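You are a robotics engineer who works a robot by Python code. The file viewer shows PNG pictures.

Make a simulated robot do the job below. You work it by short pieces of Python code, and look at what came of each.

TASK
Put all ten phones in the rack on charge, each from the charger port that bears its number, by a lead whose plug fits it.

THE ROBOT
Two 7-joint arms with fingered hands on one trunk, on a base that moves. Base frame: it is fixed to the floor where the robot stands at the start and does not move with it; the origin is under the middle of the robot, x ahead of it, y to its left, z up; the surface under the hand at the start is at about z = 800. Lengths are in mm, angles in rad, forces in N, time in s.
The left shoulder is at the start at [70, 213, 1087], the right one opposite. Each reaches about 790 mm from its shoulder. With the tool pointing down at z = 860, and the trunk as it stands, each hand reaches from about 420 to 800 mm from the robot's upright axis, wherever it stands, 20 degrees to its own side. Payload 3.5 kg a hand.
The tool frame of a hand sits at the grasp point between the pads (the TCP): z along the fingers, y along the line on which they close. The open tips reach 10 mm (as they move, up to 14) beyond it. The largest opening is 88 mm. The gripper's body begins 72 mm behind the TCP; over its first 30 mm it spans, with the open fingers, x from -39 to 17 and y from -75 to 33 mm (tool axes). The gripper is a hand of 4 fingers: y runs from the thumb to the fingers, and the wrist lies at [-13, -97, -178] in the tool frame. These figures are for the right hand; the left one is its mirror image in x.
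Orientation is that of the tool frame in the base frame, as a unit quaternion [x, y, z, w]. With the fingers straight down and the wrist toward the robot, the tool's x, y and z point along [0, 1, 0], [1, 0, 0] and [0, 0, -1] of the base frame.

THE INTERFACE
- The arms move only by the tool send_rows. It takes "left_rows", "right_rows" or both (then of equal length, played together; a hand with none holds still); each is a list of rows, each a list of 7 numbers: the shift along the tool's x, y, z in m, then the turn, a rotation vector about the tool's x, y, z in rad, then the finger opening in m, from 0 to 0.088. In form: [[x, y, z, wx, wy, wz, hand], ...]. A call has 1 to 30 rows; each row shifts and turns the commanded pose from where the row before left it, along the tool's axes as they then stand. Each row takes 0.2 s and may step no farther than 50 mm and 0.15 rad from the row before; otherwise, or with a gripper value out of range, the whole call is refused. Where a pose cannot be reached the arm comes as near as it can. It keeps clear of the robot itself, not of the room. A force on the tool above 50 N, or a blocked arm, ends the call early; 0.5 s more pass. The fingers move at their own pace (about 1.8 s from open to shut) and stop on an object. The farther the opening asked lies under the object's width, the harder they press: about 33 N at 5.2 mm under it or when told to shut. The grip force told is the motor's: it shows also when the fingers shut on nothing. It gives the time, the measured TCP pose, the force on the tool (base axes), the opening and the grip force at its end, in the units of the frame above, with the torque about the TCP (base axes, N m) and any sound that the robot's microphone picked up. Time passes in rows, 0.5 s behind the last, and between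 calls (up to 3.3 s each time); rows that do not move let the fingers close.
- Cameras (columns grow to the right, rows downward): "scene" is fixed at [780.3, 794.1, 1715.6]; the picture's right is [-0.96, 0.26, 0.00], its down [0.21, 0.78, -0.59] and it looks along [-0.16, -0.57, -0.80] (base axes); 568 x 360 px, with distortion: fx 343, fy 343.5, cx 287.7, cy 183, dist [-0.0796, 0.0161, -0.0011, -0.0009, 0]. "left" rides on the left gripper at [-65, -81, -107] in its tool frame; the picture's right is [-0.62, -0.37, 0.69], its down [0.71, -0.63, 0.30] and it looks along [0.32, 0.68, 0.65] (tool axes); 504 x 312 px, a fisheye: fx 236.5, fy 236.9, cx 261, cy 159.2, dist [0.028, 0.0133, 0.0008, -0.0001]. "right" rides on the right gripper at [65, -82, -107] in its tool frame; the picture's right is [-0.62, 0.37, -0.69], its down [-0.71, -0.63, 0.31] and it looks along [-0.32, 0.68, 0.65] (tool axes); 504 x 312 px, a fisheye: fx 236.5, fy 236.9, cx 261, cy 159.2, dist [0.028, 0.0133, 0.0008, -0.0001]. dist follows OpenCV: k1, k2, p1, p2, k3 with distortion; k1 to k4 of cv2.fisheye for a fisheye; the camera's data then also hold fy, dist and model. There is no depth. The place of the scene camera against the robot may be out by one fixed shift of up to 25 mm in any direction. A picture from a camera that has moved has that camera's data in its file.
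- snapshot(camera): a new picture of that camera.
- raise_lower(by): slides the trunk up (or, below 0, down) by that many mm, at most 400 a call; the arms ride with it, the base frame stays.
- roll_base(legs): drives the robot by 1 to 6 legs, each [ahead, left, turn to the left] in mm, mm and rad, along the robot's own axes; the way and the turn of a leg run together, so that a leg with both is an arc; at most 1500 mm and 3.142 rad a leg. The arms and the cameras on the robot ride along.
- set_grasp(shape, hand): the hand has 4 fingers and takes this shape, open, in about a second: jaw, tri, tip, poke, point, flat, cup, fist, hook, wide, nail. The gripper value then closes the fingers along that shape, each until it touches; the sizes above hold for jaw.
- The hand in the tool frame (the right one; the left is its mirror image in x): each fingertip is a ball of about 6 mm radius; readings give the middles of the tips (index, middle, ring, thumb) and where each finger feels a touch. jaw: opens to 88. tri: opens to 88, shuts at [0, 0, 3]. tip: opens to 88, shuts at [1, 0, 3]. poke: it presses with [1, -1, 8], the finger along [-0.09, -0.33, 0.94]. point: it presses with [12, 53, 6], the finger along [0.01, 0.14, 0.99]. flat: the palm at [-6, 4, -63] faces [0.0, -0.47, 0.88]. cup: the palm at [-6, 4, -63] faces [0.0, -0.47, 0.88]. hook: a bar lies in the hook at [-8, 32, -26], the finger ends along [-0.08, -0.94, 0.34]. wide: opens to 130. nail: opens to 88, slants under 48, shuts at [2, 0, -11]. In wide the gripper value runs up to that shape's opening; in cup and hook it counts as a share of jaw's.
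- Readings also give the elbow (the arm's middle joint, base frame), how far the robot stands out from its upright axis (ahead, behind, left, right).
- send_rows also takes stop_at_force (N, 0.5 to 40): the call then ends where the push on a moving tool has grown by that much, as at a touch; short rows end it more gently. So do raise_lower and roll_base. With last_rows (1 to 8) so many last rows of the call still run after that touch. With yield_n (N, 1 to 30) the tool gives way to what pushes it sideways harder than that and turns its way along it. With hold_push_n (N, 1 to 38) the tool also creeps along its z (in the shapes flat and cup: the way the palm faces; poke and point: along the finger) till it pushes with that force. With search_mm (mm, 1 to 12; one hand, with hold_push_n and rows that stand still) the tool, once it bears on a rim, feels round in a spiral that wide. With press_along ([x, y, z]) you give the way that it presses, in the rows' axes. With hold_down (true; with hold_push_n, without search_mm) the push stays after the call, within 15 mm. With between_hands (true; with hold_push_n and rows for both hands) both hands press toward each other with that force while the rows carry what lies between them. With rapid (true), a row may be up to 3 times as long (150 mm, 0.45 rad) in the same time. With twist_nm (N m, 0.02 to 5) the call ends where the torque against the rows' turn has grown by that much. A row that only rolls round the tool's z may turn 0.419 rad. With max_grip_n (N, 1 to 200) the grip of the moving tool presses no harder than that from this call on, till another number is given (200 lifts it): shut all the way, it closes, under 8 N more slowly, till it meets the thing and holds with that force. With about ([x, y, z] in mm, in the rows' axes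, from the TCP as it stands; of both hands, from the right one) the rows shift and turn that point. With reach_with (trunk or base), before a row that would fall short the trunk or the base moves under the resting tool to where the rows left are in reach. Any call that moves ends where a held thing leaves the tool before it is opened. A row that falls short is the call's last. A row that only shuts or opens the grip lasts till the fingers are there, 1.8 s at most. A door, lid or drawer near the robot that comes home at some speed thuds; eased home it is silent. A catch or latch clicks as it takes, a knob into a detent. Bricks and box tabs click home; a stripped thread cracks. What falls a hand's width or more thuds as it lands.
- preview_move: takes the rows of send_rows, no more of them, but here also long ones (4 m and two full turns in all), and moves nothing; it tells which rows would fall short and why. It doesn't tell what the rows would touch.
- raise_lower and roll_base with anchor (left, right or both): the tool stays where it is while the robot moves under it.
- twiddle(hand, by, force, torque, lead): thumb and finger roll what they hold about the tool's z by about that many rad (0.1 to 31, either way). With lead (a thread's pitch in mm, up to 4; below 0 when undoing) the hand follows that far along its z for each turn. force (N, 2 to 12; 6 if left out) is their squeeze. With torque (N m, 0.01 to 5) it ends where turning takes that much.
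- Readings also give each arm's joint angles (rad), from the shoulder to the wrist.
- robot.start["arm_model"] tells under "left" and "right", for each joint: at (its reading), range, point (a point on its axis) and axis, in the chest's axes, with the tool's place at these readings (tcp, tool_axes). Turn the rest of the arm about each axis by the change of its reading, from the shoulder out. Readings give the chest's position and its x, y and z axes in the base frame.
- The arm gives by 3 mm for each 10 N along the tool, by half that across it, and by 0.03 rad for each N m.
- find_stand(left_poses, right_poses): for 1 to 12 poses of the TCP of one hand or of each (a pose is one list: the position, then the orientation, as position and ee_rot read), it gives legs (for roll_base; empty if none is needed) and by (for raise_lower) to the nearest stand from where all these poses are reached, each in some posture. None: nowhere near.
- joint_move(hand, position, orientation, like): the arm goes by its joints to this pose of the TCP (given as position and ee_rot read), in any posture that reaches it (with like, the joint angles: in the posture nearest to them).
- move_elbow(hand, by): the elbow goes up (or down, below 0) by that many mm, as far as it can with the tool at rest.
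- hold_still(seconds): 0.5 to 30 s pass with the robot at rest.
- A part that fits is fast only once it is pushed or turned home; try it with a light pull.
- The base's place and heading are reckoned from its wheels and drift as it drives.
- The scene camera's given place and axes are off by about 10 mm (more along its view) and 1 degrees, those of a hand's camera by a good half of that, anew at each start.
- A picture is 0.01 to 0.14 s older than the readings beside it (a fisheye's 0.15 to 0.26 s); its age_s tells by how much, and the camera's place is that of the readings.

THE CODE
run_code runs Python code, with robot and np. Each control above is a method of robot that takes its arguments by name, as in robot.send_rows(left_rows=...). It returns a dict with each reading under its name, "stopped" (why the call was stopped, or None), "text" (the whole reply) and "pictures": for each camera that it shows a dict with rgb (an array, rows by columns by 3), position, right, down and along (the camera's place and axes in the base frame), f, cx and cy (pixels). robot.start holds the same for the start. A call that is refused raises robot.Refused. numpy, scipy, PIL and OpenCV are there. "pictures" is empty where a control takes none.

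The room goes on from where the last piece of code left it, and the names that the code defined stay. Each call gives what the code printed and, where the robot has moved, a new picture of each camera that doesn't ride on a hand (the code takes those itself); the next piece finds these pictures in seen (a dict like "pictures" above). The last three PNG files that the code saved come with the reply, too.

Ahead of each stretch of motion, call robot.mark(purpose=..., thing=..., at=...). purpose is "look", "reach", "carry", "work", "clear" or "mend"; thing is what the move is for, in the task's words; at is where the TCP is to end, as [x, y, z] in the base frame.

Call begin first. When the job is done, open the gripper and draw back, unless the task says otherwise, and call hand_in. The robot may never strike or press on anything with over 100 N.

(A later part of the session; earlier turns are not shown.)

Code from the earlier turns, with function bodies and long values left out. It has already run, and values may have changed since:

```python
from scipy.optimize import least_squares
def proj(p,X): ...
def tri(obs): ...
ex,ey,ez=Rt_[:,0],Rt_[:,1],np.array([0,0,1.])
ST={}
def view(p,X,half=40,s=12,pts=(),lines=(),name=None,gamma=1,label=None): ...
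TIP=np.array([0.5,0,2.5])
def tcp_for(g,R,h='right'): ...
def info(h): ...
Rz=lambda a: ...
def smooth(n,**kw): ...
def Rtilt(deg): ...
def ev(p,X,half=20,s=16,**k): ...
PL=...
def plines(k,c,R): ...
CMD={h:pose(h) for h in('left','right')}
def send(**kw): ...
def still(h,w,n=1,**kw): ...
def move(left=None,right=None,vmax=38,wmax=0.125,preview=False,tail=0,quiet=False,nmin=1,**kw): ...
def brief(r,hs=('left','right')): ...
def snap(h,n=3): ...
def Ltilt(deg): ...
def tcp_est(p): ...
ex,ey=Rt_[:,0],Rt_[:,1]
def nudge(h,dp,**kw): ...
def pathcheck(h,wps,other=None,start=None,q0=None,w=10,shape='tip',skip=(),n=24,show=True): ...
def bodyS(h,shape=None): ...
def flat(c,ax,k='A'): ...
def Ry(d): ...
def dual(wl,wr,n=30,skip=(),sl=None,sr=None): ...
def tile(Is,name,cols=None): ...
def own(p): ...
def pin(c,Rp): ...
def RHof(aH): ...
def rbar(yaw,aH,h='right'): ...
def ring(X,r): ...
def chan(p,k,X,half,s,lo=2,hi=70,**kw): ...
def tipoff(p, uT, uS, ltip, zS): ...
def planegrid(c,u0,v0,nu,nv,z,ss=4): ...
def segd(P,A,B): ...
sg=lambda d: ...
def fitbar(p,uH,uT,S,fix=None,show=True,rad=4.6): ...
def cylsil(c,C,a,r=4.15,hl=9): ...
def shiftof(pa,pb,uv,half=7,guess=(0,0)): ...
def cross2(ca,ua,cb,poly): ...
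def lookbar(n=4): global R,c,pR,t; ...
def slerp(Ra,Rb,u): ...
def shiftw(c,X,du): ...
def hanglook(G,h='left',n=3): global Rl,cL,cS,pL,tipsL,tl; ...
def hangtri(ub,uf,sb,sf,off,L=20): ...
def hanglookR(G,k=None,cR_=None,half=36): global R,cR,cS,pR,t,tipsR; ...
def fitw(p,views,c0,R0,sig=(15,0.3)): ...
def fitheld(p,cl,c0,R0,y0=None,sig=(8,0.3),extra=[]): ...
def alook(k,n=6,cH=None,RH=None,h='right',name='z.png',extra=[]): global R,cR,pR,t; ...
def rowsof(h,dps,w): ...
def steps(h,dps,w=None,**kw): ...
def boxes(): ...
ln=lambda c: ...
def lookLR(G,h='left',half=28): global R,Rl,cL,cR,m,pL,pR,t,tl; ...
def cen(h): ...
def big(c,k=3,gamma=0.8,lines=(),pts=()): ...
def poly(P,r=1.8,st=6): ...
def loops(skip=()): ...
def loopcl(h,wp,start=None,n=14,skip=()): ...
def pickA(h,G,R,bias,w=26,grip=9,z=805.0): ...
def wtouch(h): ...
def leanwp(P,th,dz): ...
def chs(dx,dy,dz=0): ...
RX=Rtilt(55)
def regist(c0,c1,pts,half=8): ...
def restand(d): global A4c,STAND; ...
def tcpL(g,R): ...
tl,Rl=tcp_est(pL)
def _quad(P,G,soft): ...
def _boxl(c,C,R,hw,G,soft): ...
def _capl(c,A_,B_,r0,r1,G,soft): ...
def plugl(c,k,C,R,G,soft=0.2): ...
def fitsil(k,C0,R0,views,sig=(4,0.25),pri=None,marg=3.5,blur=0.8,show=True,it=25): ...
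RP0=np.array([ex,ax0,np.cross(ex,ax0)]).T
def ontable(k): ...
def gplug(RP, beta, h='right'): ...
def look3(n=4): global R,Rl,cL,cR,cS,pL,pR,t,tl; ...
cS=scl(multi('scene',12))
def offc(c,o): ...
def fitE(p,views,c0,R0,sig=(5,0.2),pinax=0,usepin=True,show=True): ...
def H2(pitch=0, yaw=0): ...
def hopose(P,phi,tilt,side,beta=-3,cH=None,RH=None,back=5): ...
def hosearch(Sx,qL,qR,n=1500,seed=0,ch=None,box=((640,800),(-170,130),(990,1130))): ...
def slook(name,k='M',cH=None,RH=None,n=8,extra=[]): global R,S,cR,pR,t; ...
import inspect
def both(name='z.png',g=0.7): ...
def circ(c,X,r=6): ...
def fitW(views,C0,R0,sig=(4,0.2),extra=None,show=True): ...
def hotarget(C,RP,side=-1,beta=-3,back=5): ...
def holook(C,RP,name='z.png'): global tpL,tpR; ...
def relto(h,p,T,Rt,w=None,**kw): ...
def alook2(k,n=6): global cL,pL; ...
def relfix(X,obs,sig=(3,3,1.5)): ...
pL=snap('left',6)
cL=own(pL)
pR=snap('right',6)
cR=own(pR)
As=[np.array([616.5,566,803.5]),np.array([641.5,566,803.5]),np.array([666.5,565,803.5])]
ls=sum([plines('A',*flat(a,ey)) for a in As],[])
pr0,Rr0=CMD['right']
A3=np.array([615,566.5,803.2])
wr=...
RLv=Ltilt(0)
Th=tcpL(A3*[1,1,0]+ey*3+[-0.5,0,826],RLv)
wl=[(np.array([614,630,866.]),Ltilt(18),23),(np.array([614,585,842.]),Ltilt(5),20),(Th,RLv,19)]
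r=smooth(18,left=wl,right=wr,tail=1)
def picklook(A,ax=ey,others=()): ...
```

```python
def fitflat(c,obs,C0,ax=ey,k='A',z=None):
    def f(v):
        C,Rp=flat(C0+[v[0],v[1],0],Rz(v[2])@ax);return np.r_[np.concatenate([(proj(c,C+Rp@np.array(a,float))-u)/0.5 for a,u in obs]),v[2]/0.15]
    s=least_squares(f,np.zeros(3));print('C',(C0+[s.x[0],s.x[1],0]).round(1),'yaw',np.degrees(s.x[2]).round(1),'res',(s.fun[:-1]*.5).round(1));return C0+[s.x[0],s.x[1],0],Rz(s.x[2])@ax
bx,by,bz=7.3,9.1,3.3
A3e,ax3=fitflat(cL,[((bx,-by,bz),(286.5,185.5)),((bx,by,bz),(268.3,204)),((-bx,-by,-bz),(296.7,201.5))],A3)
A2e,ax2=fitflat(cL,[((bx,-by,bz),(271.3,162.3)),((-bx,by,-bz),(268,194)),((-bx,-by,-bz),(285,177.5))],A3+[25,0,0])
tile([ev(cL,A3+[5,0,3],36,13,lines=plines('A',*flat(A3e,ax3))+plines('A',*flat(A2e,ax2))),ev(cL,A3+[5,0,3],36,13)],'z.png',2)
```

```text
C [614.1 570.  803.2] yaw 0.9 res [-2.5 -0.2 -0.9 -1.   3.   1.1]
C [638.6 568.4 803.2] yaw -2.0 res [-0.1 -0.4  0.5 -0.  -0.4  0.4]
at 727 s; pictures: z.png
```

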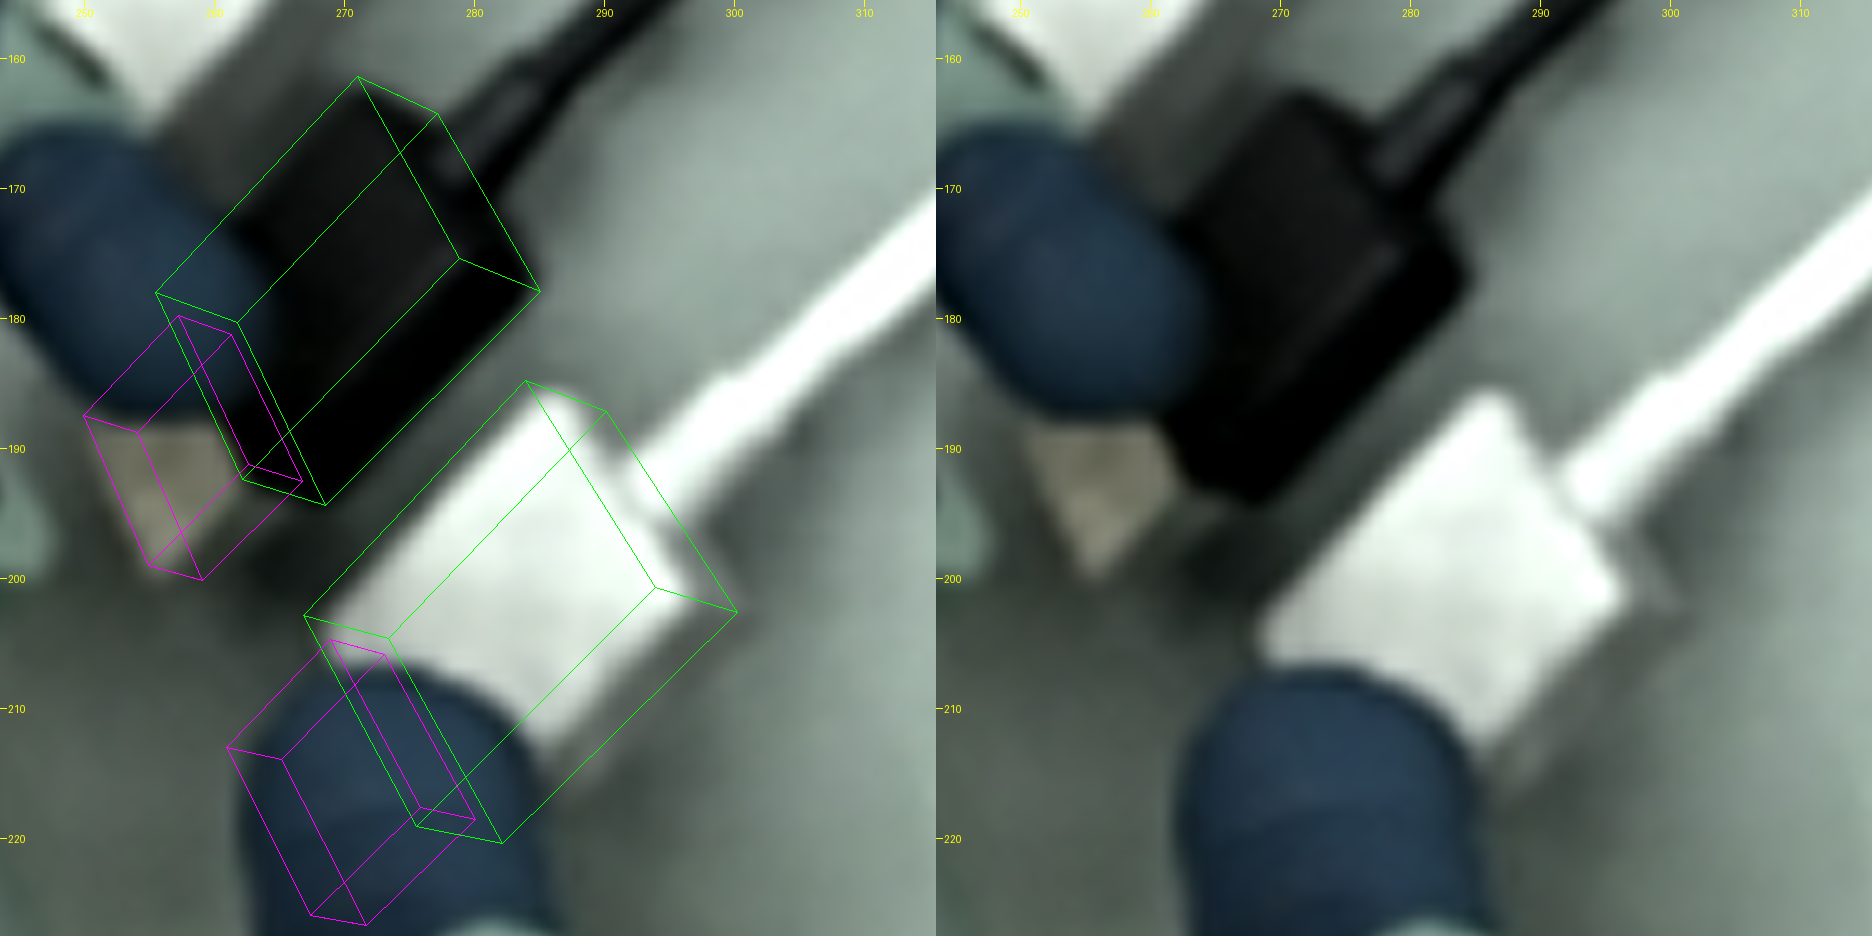

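```python
A3e=np.array([613,568.6,803.2]);tp=tl+Rl@np.array(ST['left_fingertips'][0])
d0=np.array([A3e[0]+14.3,A3e[1]+2.7,812.3])-tp;print(d0)
robot.mark(purpose='reach',thing='A plug of a white lead (for phone 6)',at=[601,573,796])
r=steps('left',[d0*[.6,.6,.5],d0*[.4,.4,.35],d0*[0,0,.15]+[-1,0,0],[-3.5,0,-0.7],[-4,0,-1.0],[-3.5,0,-1.2]],19,stop_at_force=2.5);wtouch('left')
look3(4);picklook(A3e-[8,0,0],others=[A2e])
```

```text
[ -1.74   2.24 -10.31]
t 728.8 stopped=None
 left p=[599.5, 574.7, 800.6] F=[-0.2, 0.3, -0.5] w=20.7 g=0.1 q=[ 2.   -0.18  0.43  1.91  0.5   0.53  0.31]
   touch [[-2.0, 12.2, -6.4], None, None, None]
  tips [[-1.8, 15.7, -9.2], [-1.9, -17.3, -12.1]] mid [598.5 572.9 811.2] touch [[-2.0, 12.2, -6.4], None, None, None]
  world tips/touch [[[615.0, 572.2, 809.9], [611.6, 572.2, 807.1]], [[582.0, 573.5, 812.6], None]]
tips [array([615.3, 572.3, 810.2]), array([582.3, 573.7, 812.9])]
at 729 s; pictures: scene, z.png
```

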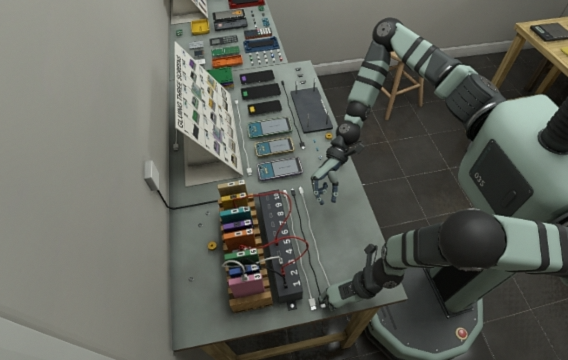

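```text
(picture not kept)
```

```python
A3f,ax3=fitflat(cL,[((bx,-by,bz),(274.3,171)),((bx,by,bz),(257.3,192.5)),((-bx,-by,bz),(285.7,185))],A3e-[8,0,0])
tp=tl+Rl@np.array(ST['left_fingertips'][0]);yw=np.arctan2(-ax3[0],ax3[1])-np.arctan2(-ey[0],ey[1]);Q=Rz(yw+0.02)
wd=np.cross(ax3,ez);tgt=(A3f+ax3*2.6+wd*13.6)*[1,1,0]+[0,0,808.5];print(tp,tgt,np.degrees(yw))
c0,R0=CMD['left'];T=tgt+Q@(c0-tp)
r=move(left=(T,Q@R0,19),nmin=3,quiet=True)
r=nudge('left',[0,0,-6],stop_at_force=2.5,nmin=3);wtouch('left')
r=still('left',0,5,hold_push_n=3,max_grip_n=6);brief(r,['left']);info('left');wtouch('left')
look3(4);Ag=tl+Rl@np.array([-5.0,-0.7,-8.3]);picklook(Ag,Rl[:,0],others=[A2e])
```

```text
C [603.6 567.5 803.2] yaw 6.8 res [-0.3  0.3  0.8 -0.3 -0.4  0. ]
[615.32 572.29 810.23] [616.9  571.22 808.5 ] 6.809895529303428
t 731.0 stopped=stopped in row 2 (left hand): the force on the tool changed by as much as was asked; the commanded pose now lies on the row's line, as far along as the tool got
 left p=[601.0, 570.8, 800.2] F=[0.1, -0.2, 0.6] w=20.4 g=0.0 q=[ 1.95 -0.18  0.52  1.86  0.7   0.48  0.47]
   touch [[0.6, 29.5, -13.2], None, None, None]
  err left [-1.5  0.1  5.9] [ 0.3 -0.3 -0. ]
  world tips/touch [[[616.8, 570.5, 809.5], [630.2, 574.2, 813.6]], [[583.9, 567.1, 812.2], None]]
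t 733.4 stopped=None
 left p=[601.2, 570.8, 799.6] F=[-0.37, -0.8, 3.12] w=12.0 g=5.6 q=[ 1.95 -0.18  0.52  1.85  0.7   0.48  0.47]
   touch [[-0.1, 6.5, -7.3], None, None, [-1.3, -10.0, -8.0]]
  tips [[-3.1, 10.4, -10.1], [-1.6, -14.1, -11.9]] mid [599.5 568.2 810.6] touch [[-0.1, 6.5, -7.3], None, None, [-1.3, -10.0, -8.0]]
  world tips/touch [[[611.8, 568.7, 809.7], [607.6, 571.3, 806.9]], [[587.3, 567.7, 811.4], [591.3, 568.5, 807.5]]]
tips [array([612.7, 569.3, 809.2]), array([588.1, 568.3, 810.9])]
at 733 s; pictures: scene, z.png
```

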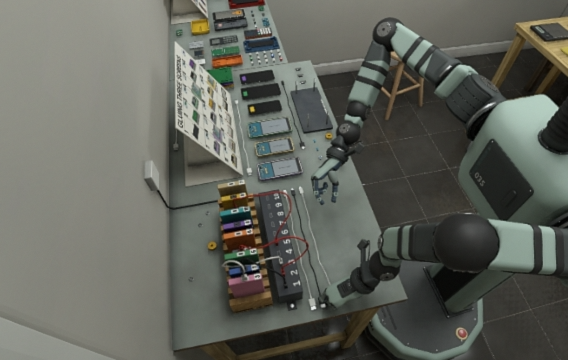

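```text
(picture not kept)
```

```python
robot.mark(purpose='mend',thing='A plug of a white lead (for phone 6)',at=[592,571,795.5])
r=send(left_rows=rowsof('left',[[-4.5,0,1],[-4.5,0,0.5]],0)+rowsof('left',[[0,0,0]],20))
r=nudge('left',[0,0,-10],stop_at_force=2.5,nmin=4);wtouch('left')
r=still('left',0,5,hold_push_n=3,max_grip_n=6);brief(r,['left']);info('left');wtouch('left')
look3(4);Ag=tl+Rl@np.array([-5.0,-0.7,-8.3]);picklook(Ag,Rl[:,0],others=[A2e])
```

```text
t 736.4 stopped=stopped in row 4 (left hand): the force on the tool changed by as much as was asked; the commanded pose now lies on the row's line, as far along as the tool got
 left p=[592.4, 572.1, 794.9] F=[-0.2, -0.3, 0.4] w=19.8 g=0.0 q=[ 1.94 -0.19  0.52  1.88  0.72  0.5   0.5 ]
   touch [[-4.5, 11.9, -3.8], None, None, None]
  err left [0.2 1.3 3.8] [-0.   0.2  0. ]
  world tips/touch [[[609.4, 571.2, 805.1], [604.7, 568.8, 798.7]], [[576.2, 568.4, 806.0], None]]
t 738.6 stopped=None
 left p=[592.3, 571.1, 794.8] F=[-0.26, 0.83, 3.52] w=13.0 g=5.6 q=[ 1.94 -0.2   0.52  1.88  0.72  0.5   0.5 ]
   touch [[-1.0, 7.1, -7.8], None, None, [-2.0, -9.7, -9.8]]
  tips [[-3.6, 11.5, -10.5], [-1.5, -13.8, -11.6]] mid [591.3 568.4 805.8] touch [[-1.0, 7.1, -7.8], None, None, [-2.0, -9.7, -9.8]]
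  world tips/touch [[[604.0, 568.6, 805.3], [599.4, 570.8, 802.6]], [[578.7, 568.2, 806.3], [582.8, 568.1, 804.5]]]
tips [array([604.1, 569. , 805.6]), array([578.7, 568.6, 806.6])]
at 739 s; pictures: scene, z.png
```

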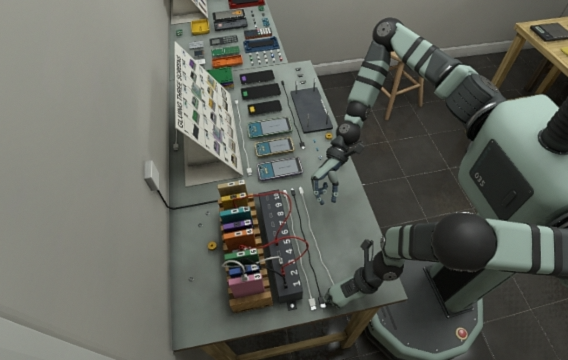

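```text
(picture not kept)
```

```python
robot.mark(purpose='carry',thing='white lead (for phone 6), by its A plug',at=[555,522,1135])
r=steps('left',[[0,0,4],[0,0,8],[0,0,8]],0,max_grip_n=7)
tc=ST['left_touch']
if tc[0] is not None and tc[3] is not None and ST['left_width']>9:
    wl=[(tcpL([570,545,1000],RLv),RLv,0),(tcpL([557,532,1120],RLv),RLv,0),(tcpL([555,520,1146],RLv),RLv,0)]
    r=smooth(17,left=wl,tail=1);info('left');print(r.get('heard'))
look3(4)
X0=np.array([555,441,825.])
tile([big(cR,2),view(cS,(555,470,950),50,9,gamma=0.7),view(cR,X0,30,15,gamma=0.8),view(cL,tl+Rl@[-4,0,-8],30,15,gamma=0.7)],'z.png',2)
```

```text
t 739.7 stopped=None
 left p=[592.8, 572.1, 815.0] F=[0.1, 0.0, 0.4] w=12.7 g=6.4 q=[ 2.   -0.18  0.55  1.92  0.73  0.48  0.51]
   touch [[-3.1, 7.6, -8.7], None, None, [-1.4, -9.0, -9.2]]
  tips [[-3.6, 11.5, -10.5], [-2.0, -12.6, -12.1]] mid [592.5 569.2 826.3] touch [[-3.1, 7.6, -8.7], None, None, [-1.4, -9.0, -9.2]]
t 743.8 stopped=None
 left p=[556.0, 523.4, 1133.6] F=[0.0, -0.2, 0.2] w=12.0 g=6.3 q=[ 2.76  0.13  1.04  1.99  0.93 -0.31  0.22]
   touch [[-2.6, 6.7, -8.9], None, None, [-2.3, -9.3, -10.8]]
  err left [ 0.9  1.4 -1.6] [-0.1  0.1 -0. ]
  tips [[-3.6, 11.5, -10.5], [-2.8, -13.5, -10.6]] mid [ 554.9  520.3 1144.2] touch [[-2.6, 6.7, -8.9], None, None, [-2.3, -9.3, -10.8]]
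None
at 745 s; pictures: scene, z.png
```

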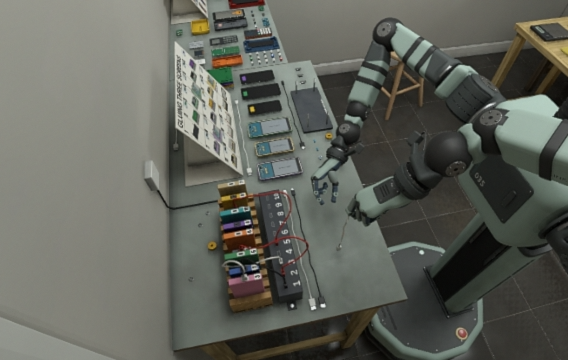

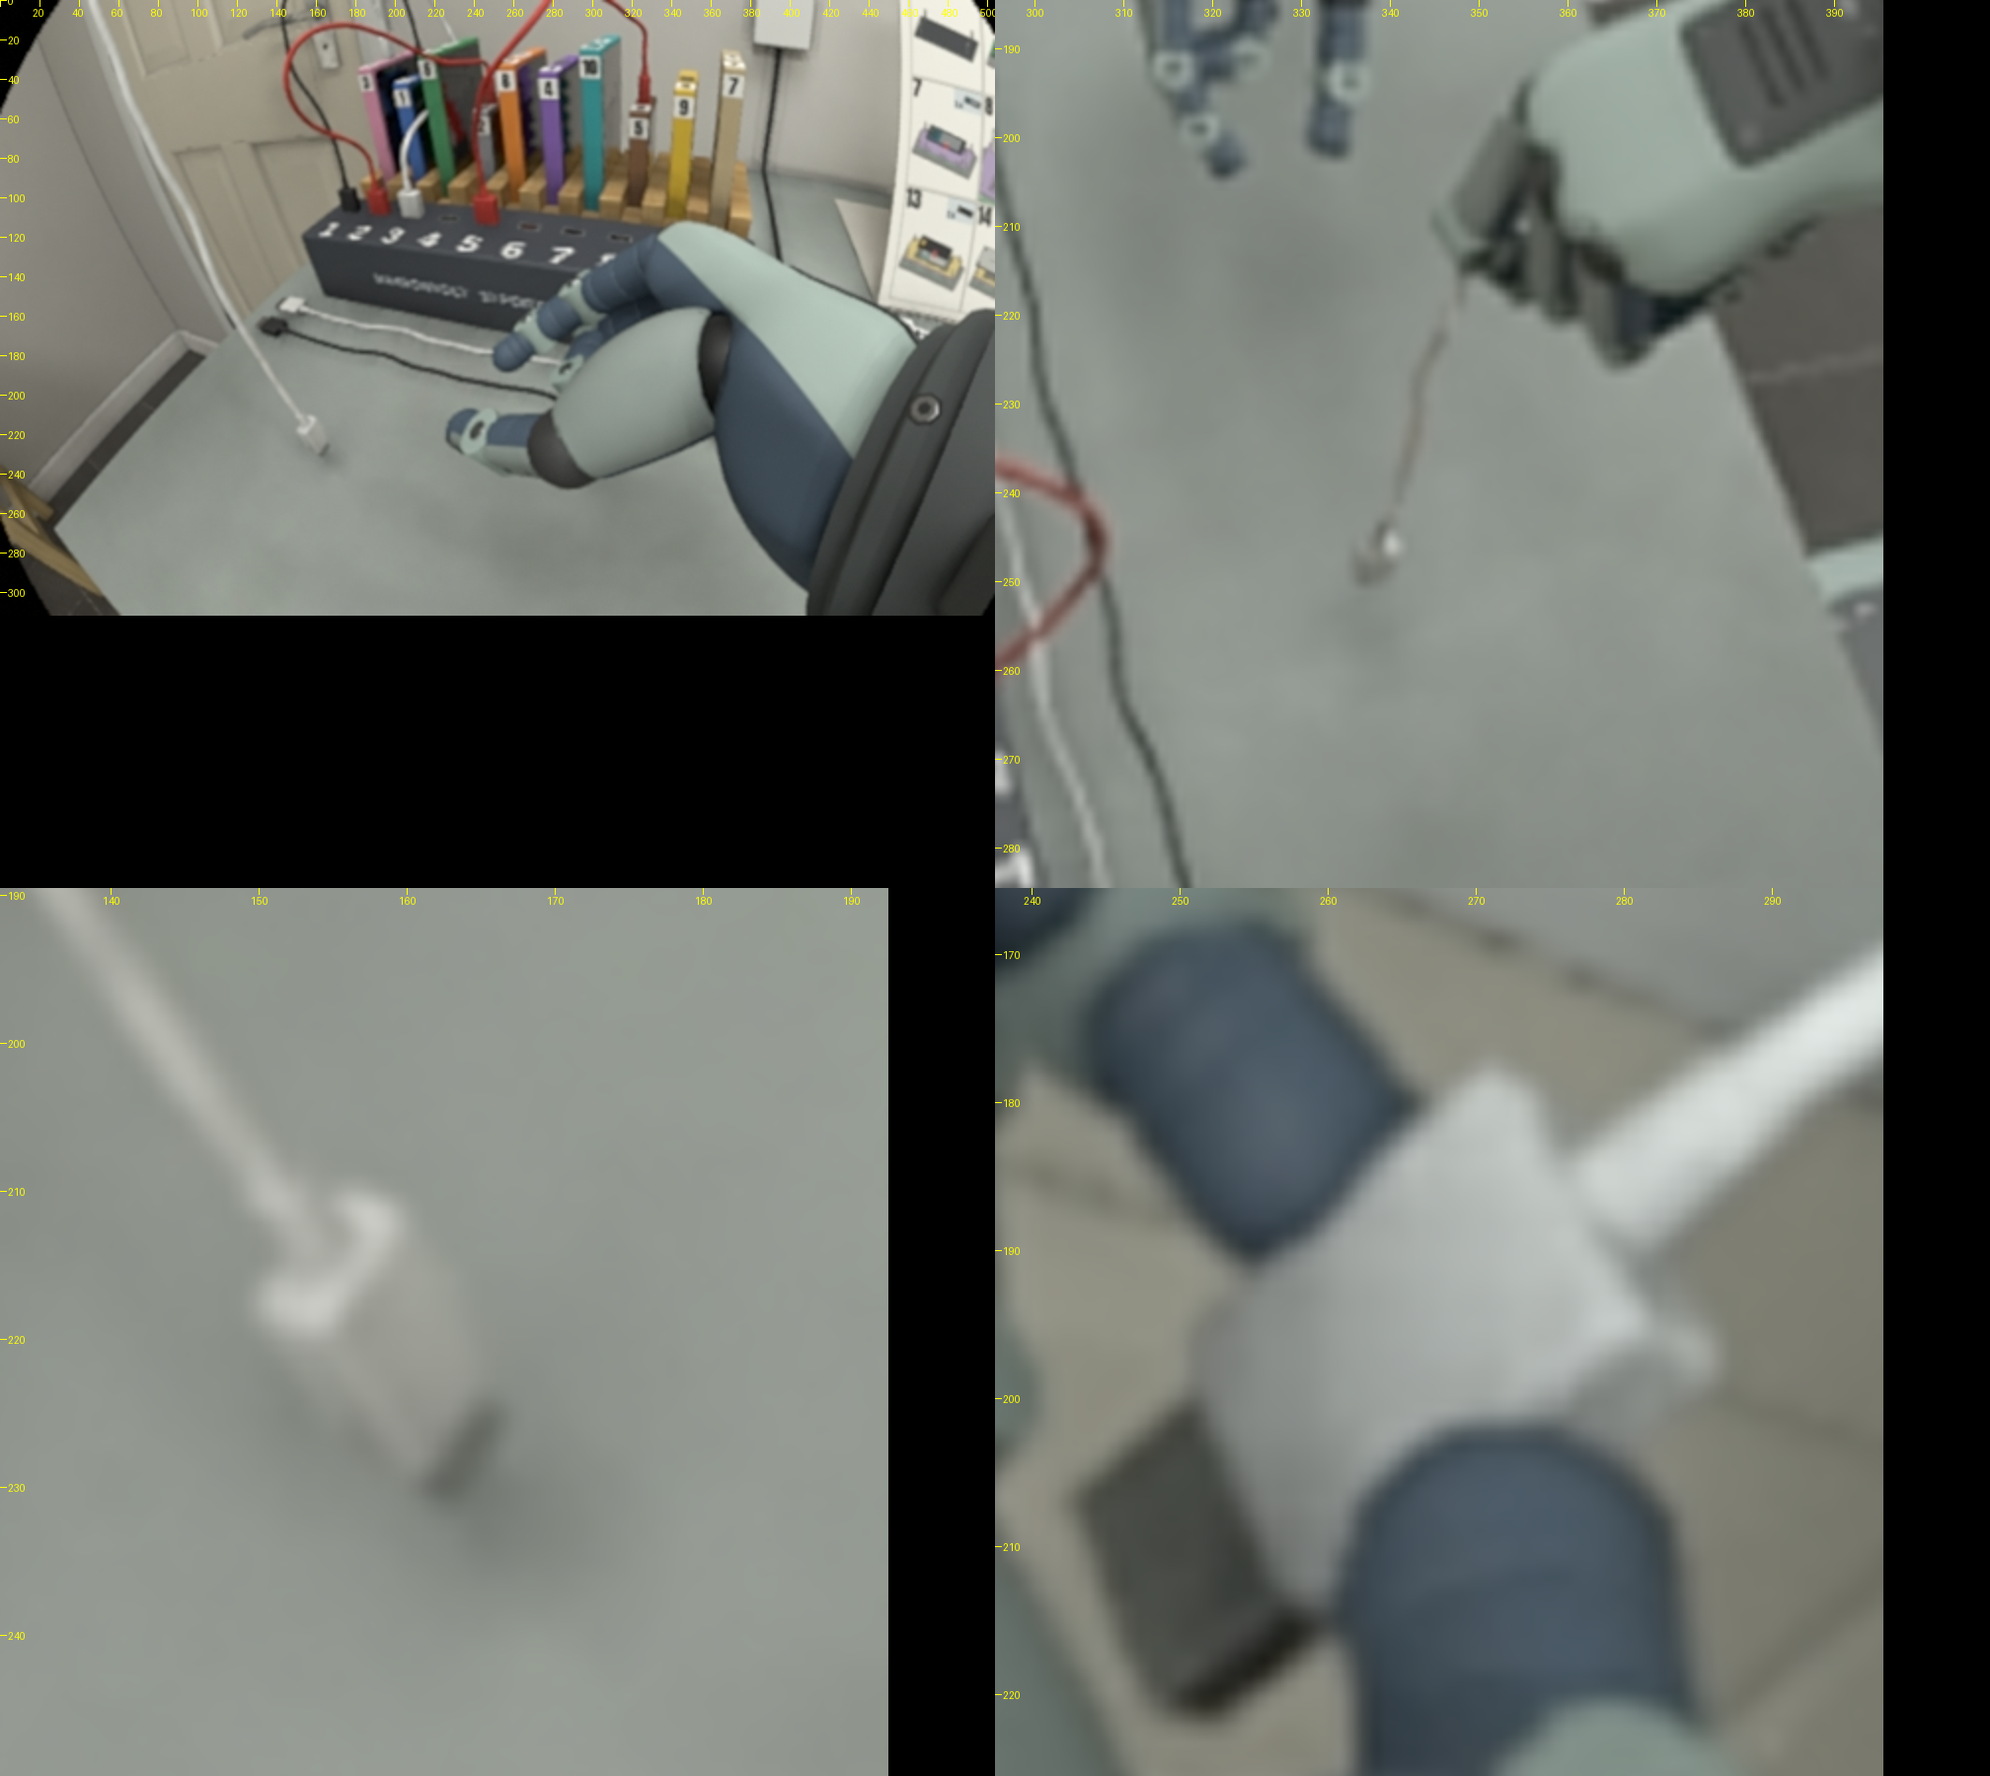

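```python
X,e=tri([(cR,(158,219.5)),(cS,(338.7,246.8))]);print(X,e)
wl=[(tcpL([555,516,1134],RLv),RLv,0),(tcpL([555,490,1127],RLv),RLv,0),(tcpL([555,447,1112],RLv),RLv,0)]
wr=[(np.array([553,372,852.]),RX,20)]
robot.mark(purpose='reach',thing='small plug of the white lead (for phone 6)',at=[553,428,817])
r=smooth(11,left=wl,right=wr,tail=1);info('left')
look3(6);X0=np.array([553,434,812.])
def xlook(X0,k=None,C=None,RP=None,pts=[]):
    ls=plines(k,C,RP) if k else []
    tile([ev(cR,X0,26,18,lines=ls,pts=pts),ev(cS,X0,14,33,lines=ls,pts=pts),ev(cL,X0,16,29,lines=ls,pts=pts),view(cR,(200,150),150,3)],'z.png',2)
xlook(X0)
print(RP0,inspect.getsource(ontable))
```

```text
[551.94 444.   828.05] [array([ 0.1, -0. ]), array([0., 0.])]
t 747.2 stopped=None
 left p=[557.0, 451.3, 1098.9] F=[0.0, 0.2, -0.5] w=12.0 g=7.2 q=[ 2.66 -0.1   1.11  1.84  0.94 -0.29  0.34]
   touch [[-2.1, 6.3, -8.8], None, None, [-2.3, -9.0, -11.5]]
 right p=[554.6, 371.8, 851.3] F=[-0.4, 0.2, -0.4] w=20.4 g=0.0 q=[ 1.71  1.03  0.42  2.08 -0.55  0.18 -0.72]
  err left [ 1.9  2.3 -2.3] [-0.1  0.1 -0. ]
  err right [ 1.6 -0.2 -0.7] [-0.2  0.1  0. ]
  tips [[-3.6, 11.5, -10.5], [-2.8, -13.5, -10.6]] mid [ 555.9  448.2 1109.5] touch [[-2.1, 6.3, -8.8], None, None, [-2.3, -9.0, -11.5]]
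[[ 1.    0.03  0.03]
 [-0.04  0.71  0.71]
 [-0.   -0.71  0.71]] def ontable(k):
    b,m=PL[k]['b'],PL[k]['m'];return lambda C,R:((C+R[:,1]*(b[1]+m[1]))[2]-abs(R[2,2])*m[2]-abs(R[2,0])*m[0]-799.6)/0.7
at 747 s; pictures: scene, z.png
```

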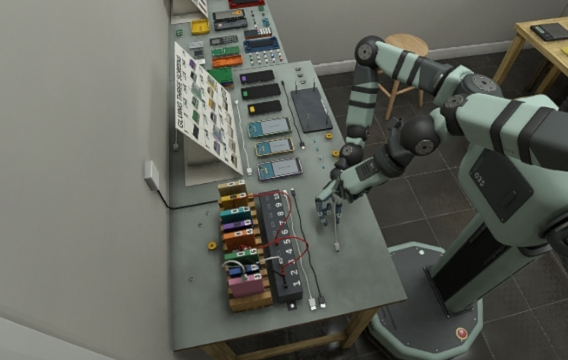

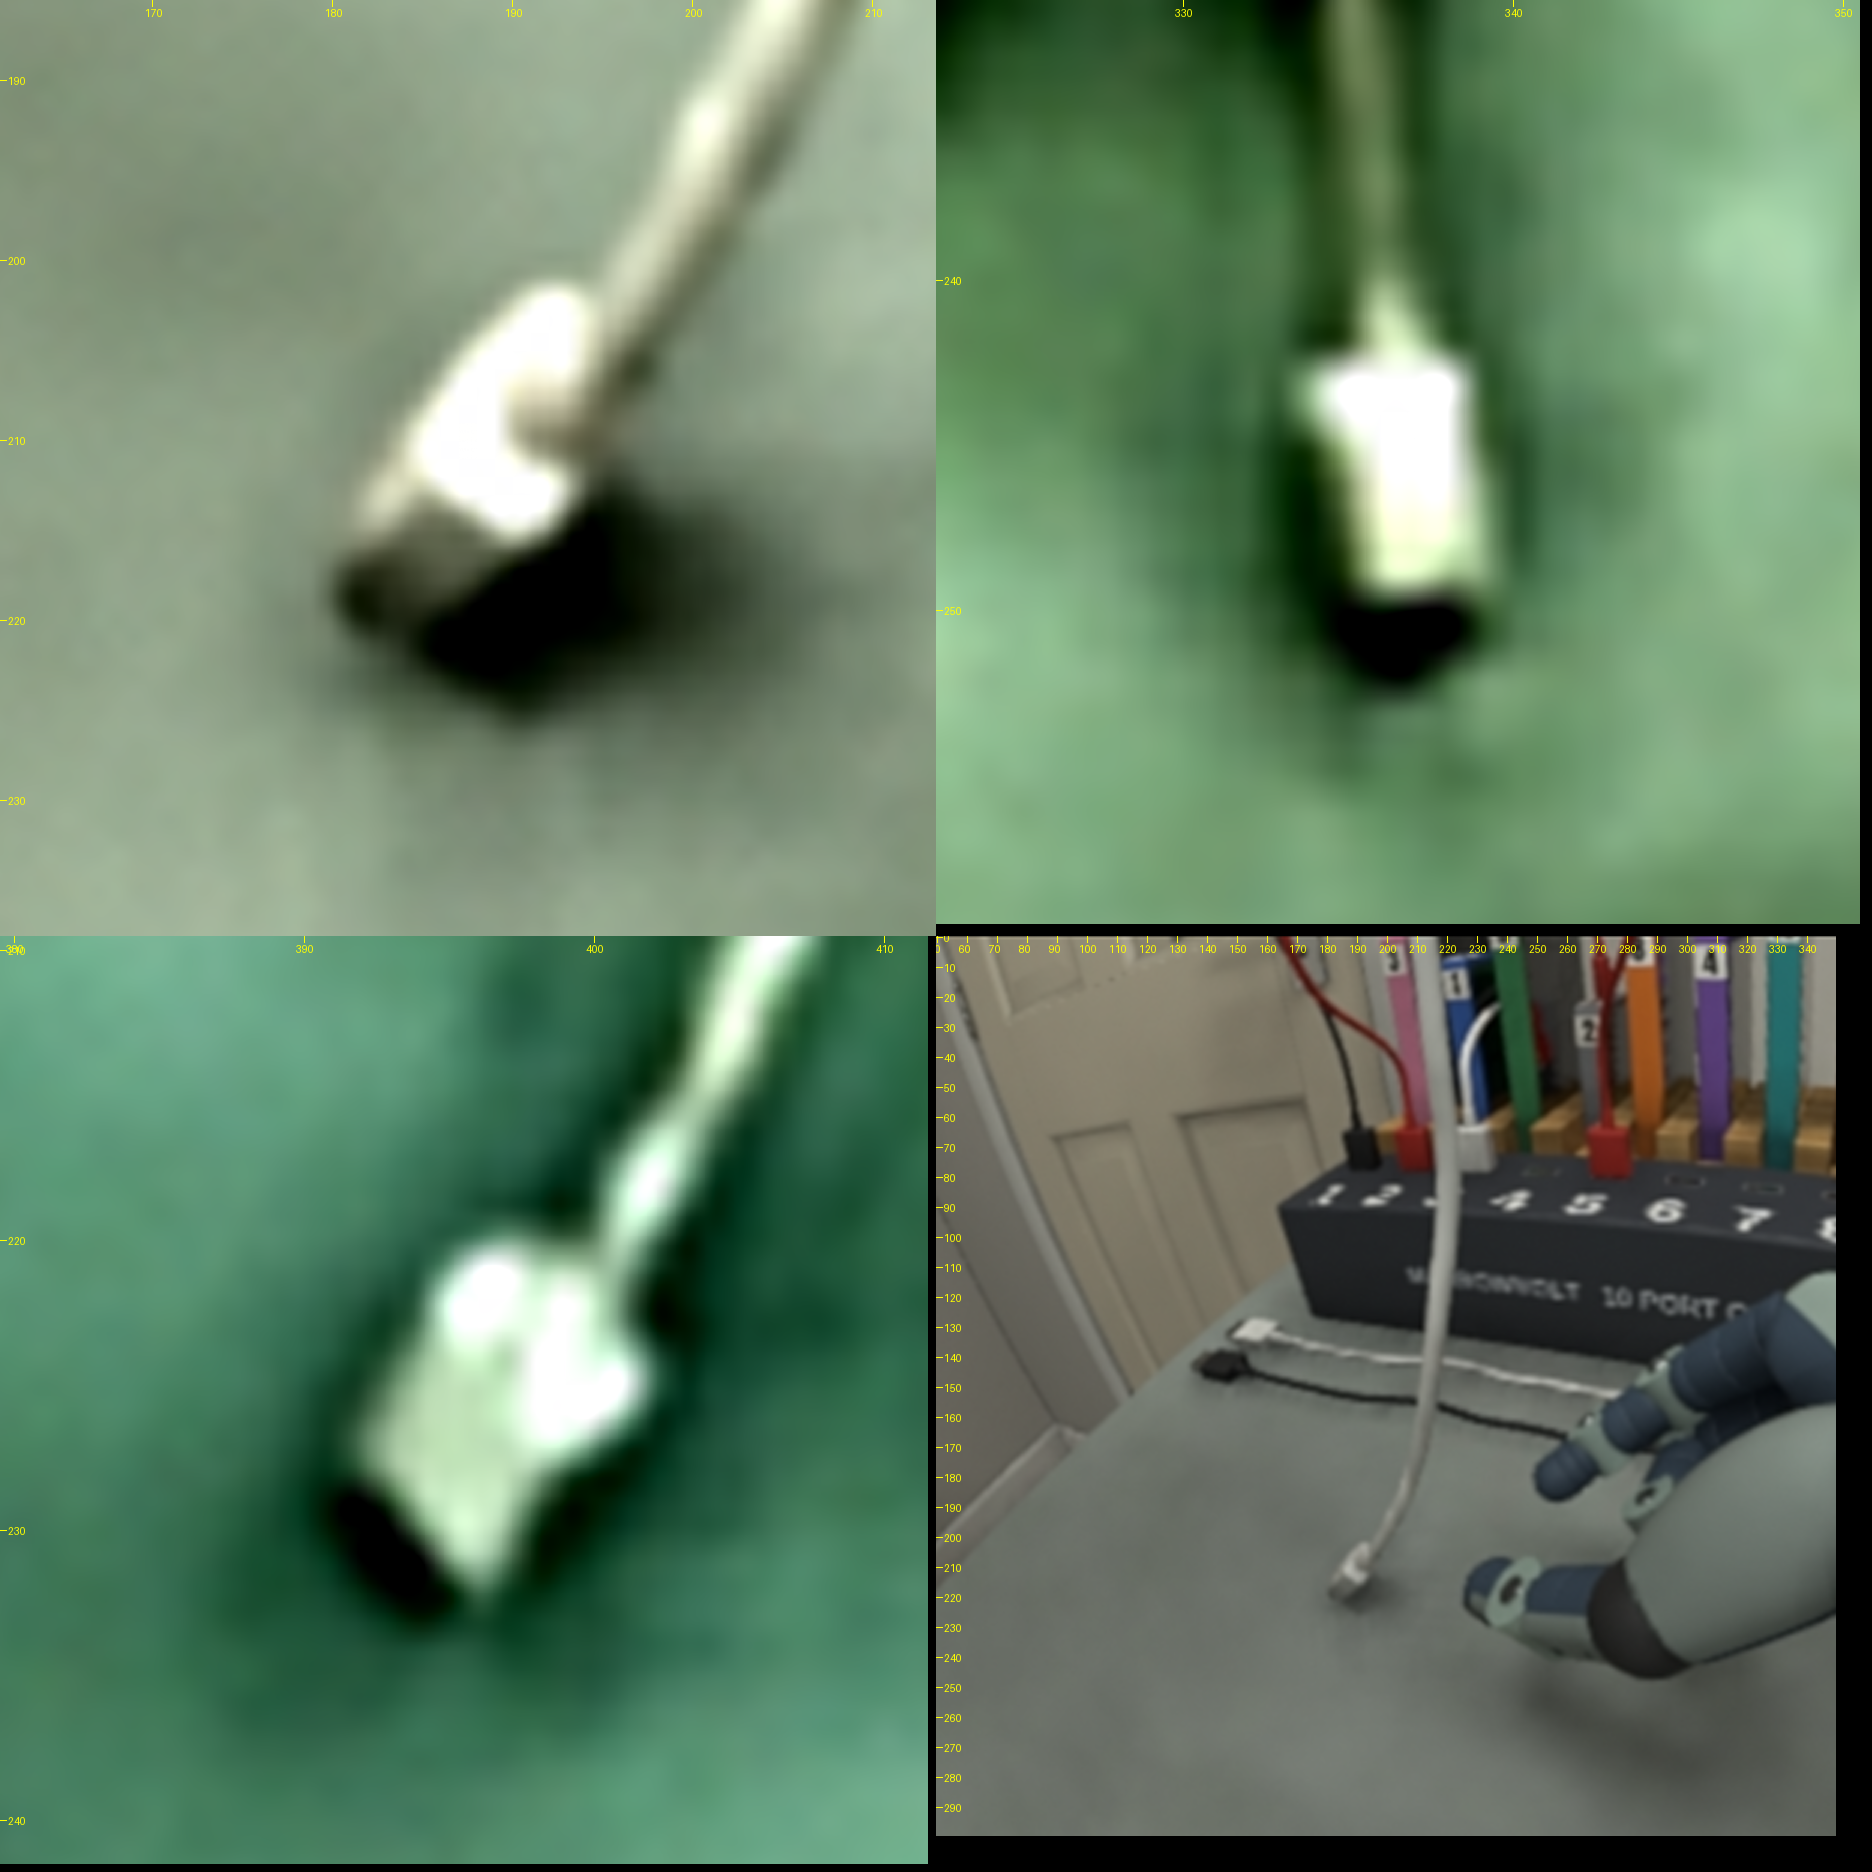

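```python
cx_,cy_,cz_=5.6,9.0,3.0
oR=[((cx_,-cy_,cz_),(192,201.3)),((-cx_,-cy_,cz_),(184.2,210.3)),((-cx_,-cy_,-cz_),(190.5,215.8)),((-cx_,cy_,cz_),(180.7,215.7)),((-4,15.7,0),(181.3,219.7))]
oS=[((cx_,-cy_,cz_),(333.3,243.6)),((-cx_,-cy_,cz_),(338.6,243.3)),((cx_,cy_,cz_),(334.5,249.8)),((-cx_,cy_,cz_),(339.5,249.3)),((0,15.7,1),(336.5,252))]
oL=[((cx_,-cy_,cz_),(395,221)),((-cx_,-cy_,cz_),(399,227.5)),((cx_,cy_,cz_),(391.5,227)),((-cx_,cy_,cz_),(396,232.3)),((-cx_,-cy_,-cz_),(402,225))]
C1,R1=fitW([(cR,0.2,oR),(cS,1.0,oS),(cL,1.5,oL)],np.array([552,438,812.]),RP0,extra=lambda c,r_:[ontable('C')(c,r_)]);print(C1,R1[:,1],R1[:,0])
CM,RM,Is=fitsil('C',C1,R1,[(cR,0.2,None),(cS,1.0,None),(cL,1.5,None)],pri=ontable('C'))
tile([ev(cR,C1,20,22,lines=plines('C',C1,R1)),ev(cR,C1,20,22,lines=plines('C',CM,RM))]+Is[:2],'z.png',2)
```

```text
res [ 0.4 -0.3  0.4  0.4 -0.2 -0.4 -1.   0.8  0.4 -0.4  1.   0.5 -0.5  0.2  0.3  0.  -0.9 -0.1  0.2 -0.7  0.2  0.5  0.1 -0.5  0.2 -0.3 -0.5 -0.2 -0.1  0.4] offs [ 0.  -0.  -0.3  0.2  0.9  0.5] 
 d(local) [ 1.6 -3.3 -2.5] rot(local) [-5.4  2.9 -1.3]
[553.44 433.8  812.6 ] [ 0.05  0.64 -0.77] [ 1.   -0.09 -0.02]
C [554.  436.7 811.2] axis [ 0.02  0.77 -0.63] wide [ 0.99 -0.11 -0.11] offs [[-0.0, 0.0], [0.1, -1.3], [2.2, -1.2]] sd [0.49 0.65 0.71] [0.9 1.7 1.6]
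at 747 s; pictures: z.png
```

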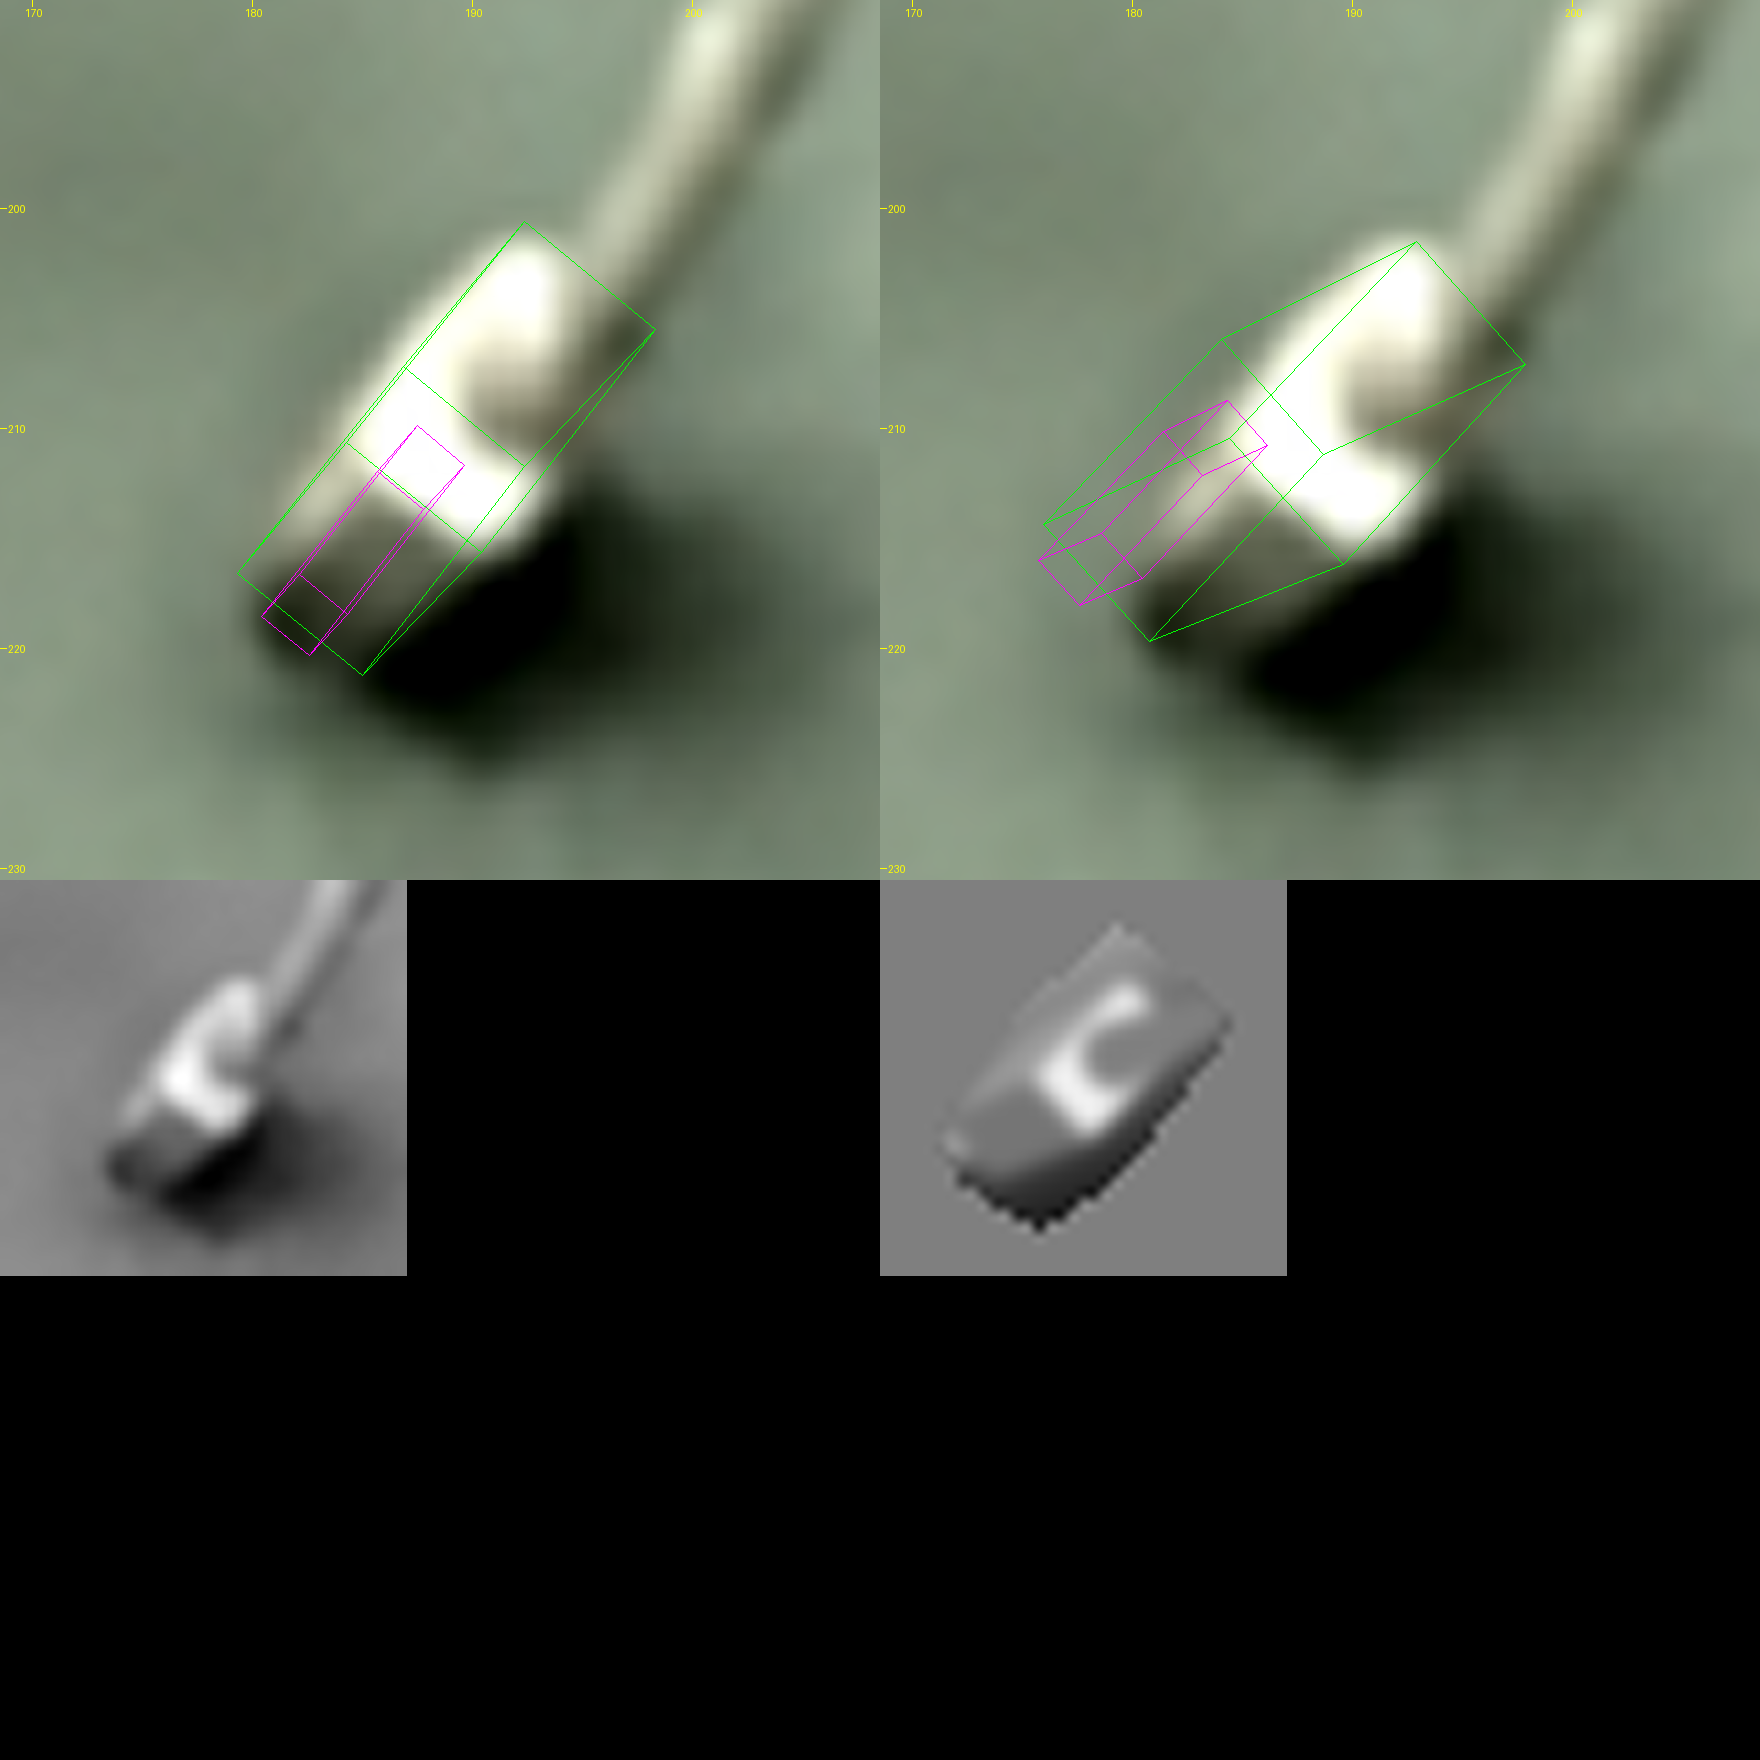

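```python
CM,RM=C1,R1;g=CM-RM[:,1]*4.8
Rr=gplug(RM,-5.5);T=tcp_for(g,Rr);t,R=tcp_est(pR);d=CMD['right'][0]-t;print(d)
r=move(right=[(T+d-Rr[:,2]*18-Rr[:,0]*4,slerp(CMD['right'][1],Rr,.6),19),(T+d,Rr,19)],nmin=7,tail=1)
look3(6);m=t+R@TIP;print(RM.T@(m-CM))
def glook(k,C,RP):
    tp=[t+R@np.array(ST['right_fingertips'][i]) for i in(0,3)];m=(tp[0]+tp[1])/2;print('pinch in plug',(RP.T@(m-C)).round(1))
    tile([ev(cR,m,26,18,lines=plines(k,C,RP)+[circ(cR,x) for x in tp],pts=[m]),ev(cL,m,16,29,lines=plines(k,C,RP)+[circ(cL,x) for x in tp],pts=[m]),ev(cR,m,26,18),ev(cS,m,14,33,lines=plines(k,C,RP)+[circ(cS,x) for x in tp],pts=[m])],'z.png',2)
glook('C',CM,RM)
```

```text
[-1.06  0.53  1.08]
t 749.0 stopped=None
 right p=[551.7, 430.6, 818.5] F=[-0.9, 1.2, 0.6] w=19.1 g=0.0 q=[ 1.61  0.77  0.52  2.12 -0.48  0.58 -0.68]
  err right [-0.3  1.4 -0.3] [-0.3  0.2  0.3]
[-1.44 -4.4   1.29]
pinch in plug [-1.5 -4.4  0.9]
at 749 s; pictures: scene, z.png
```

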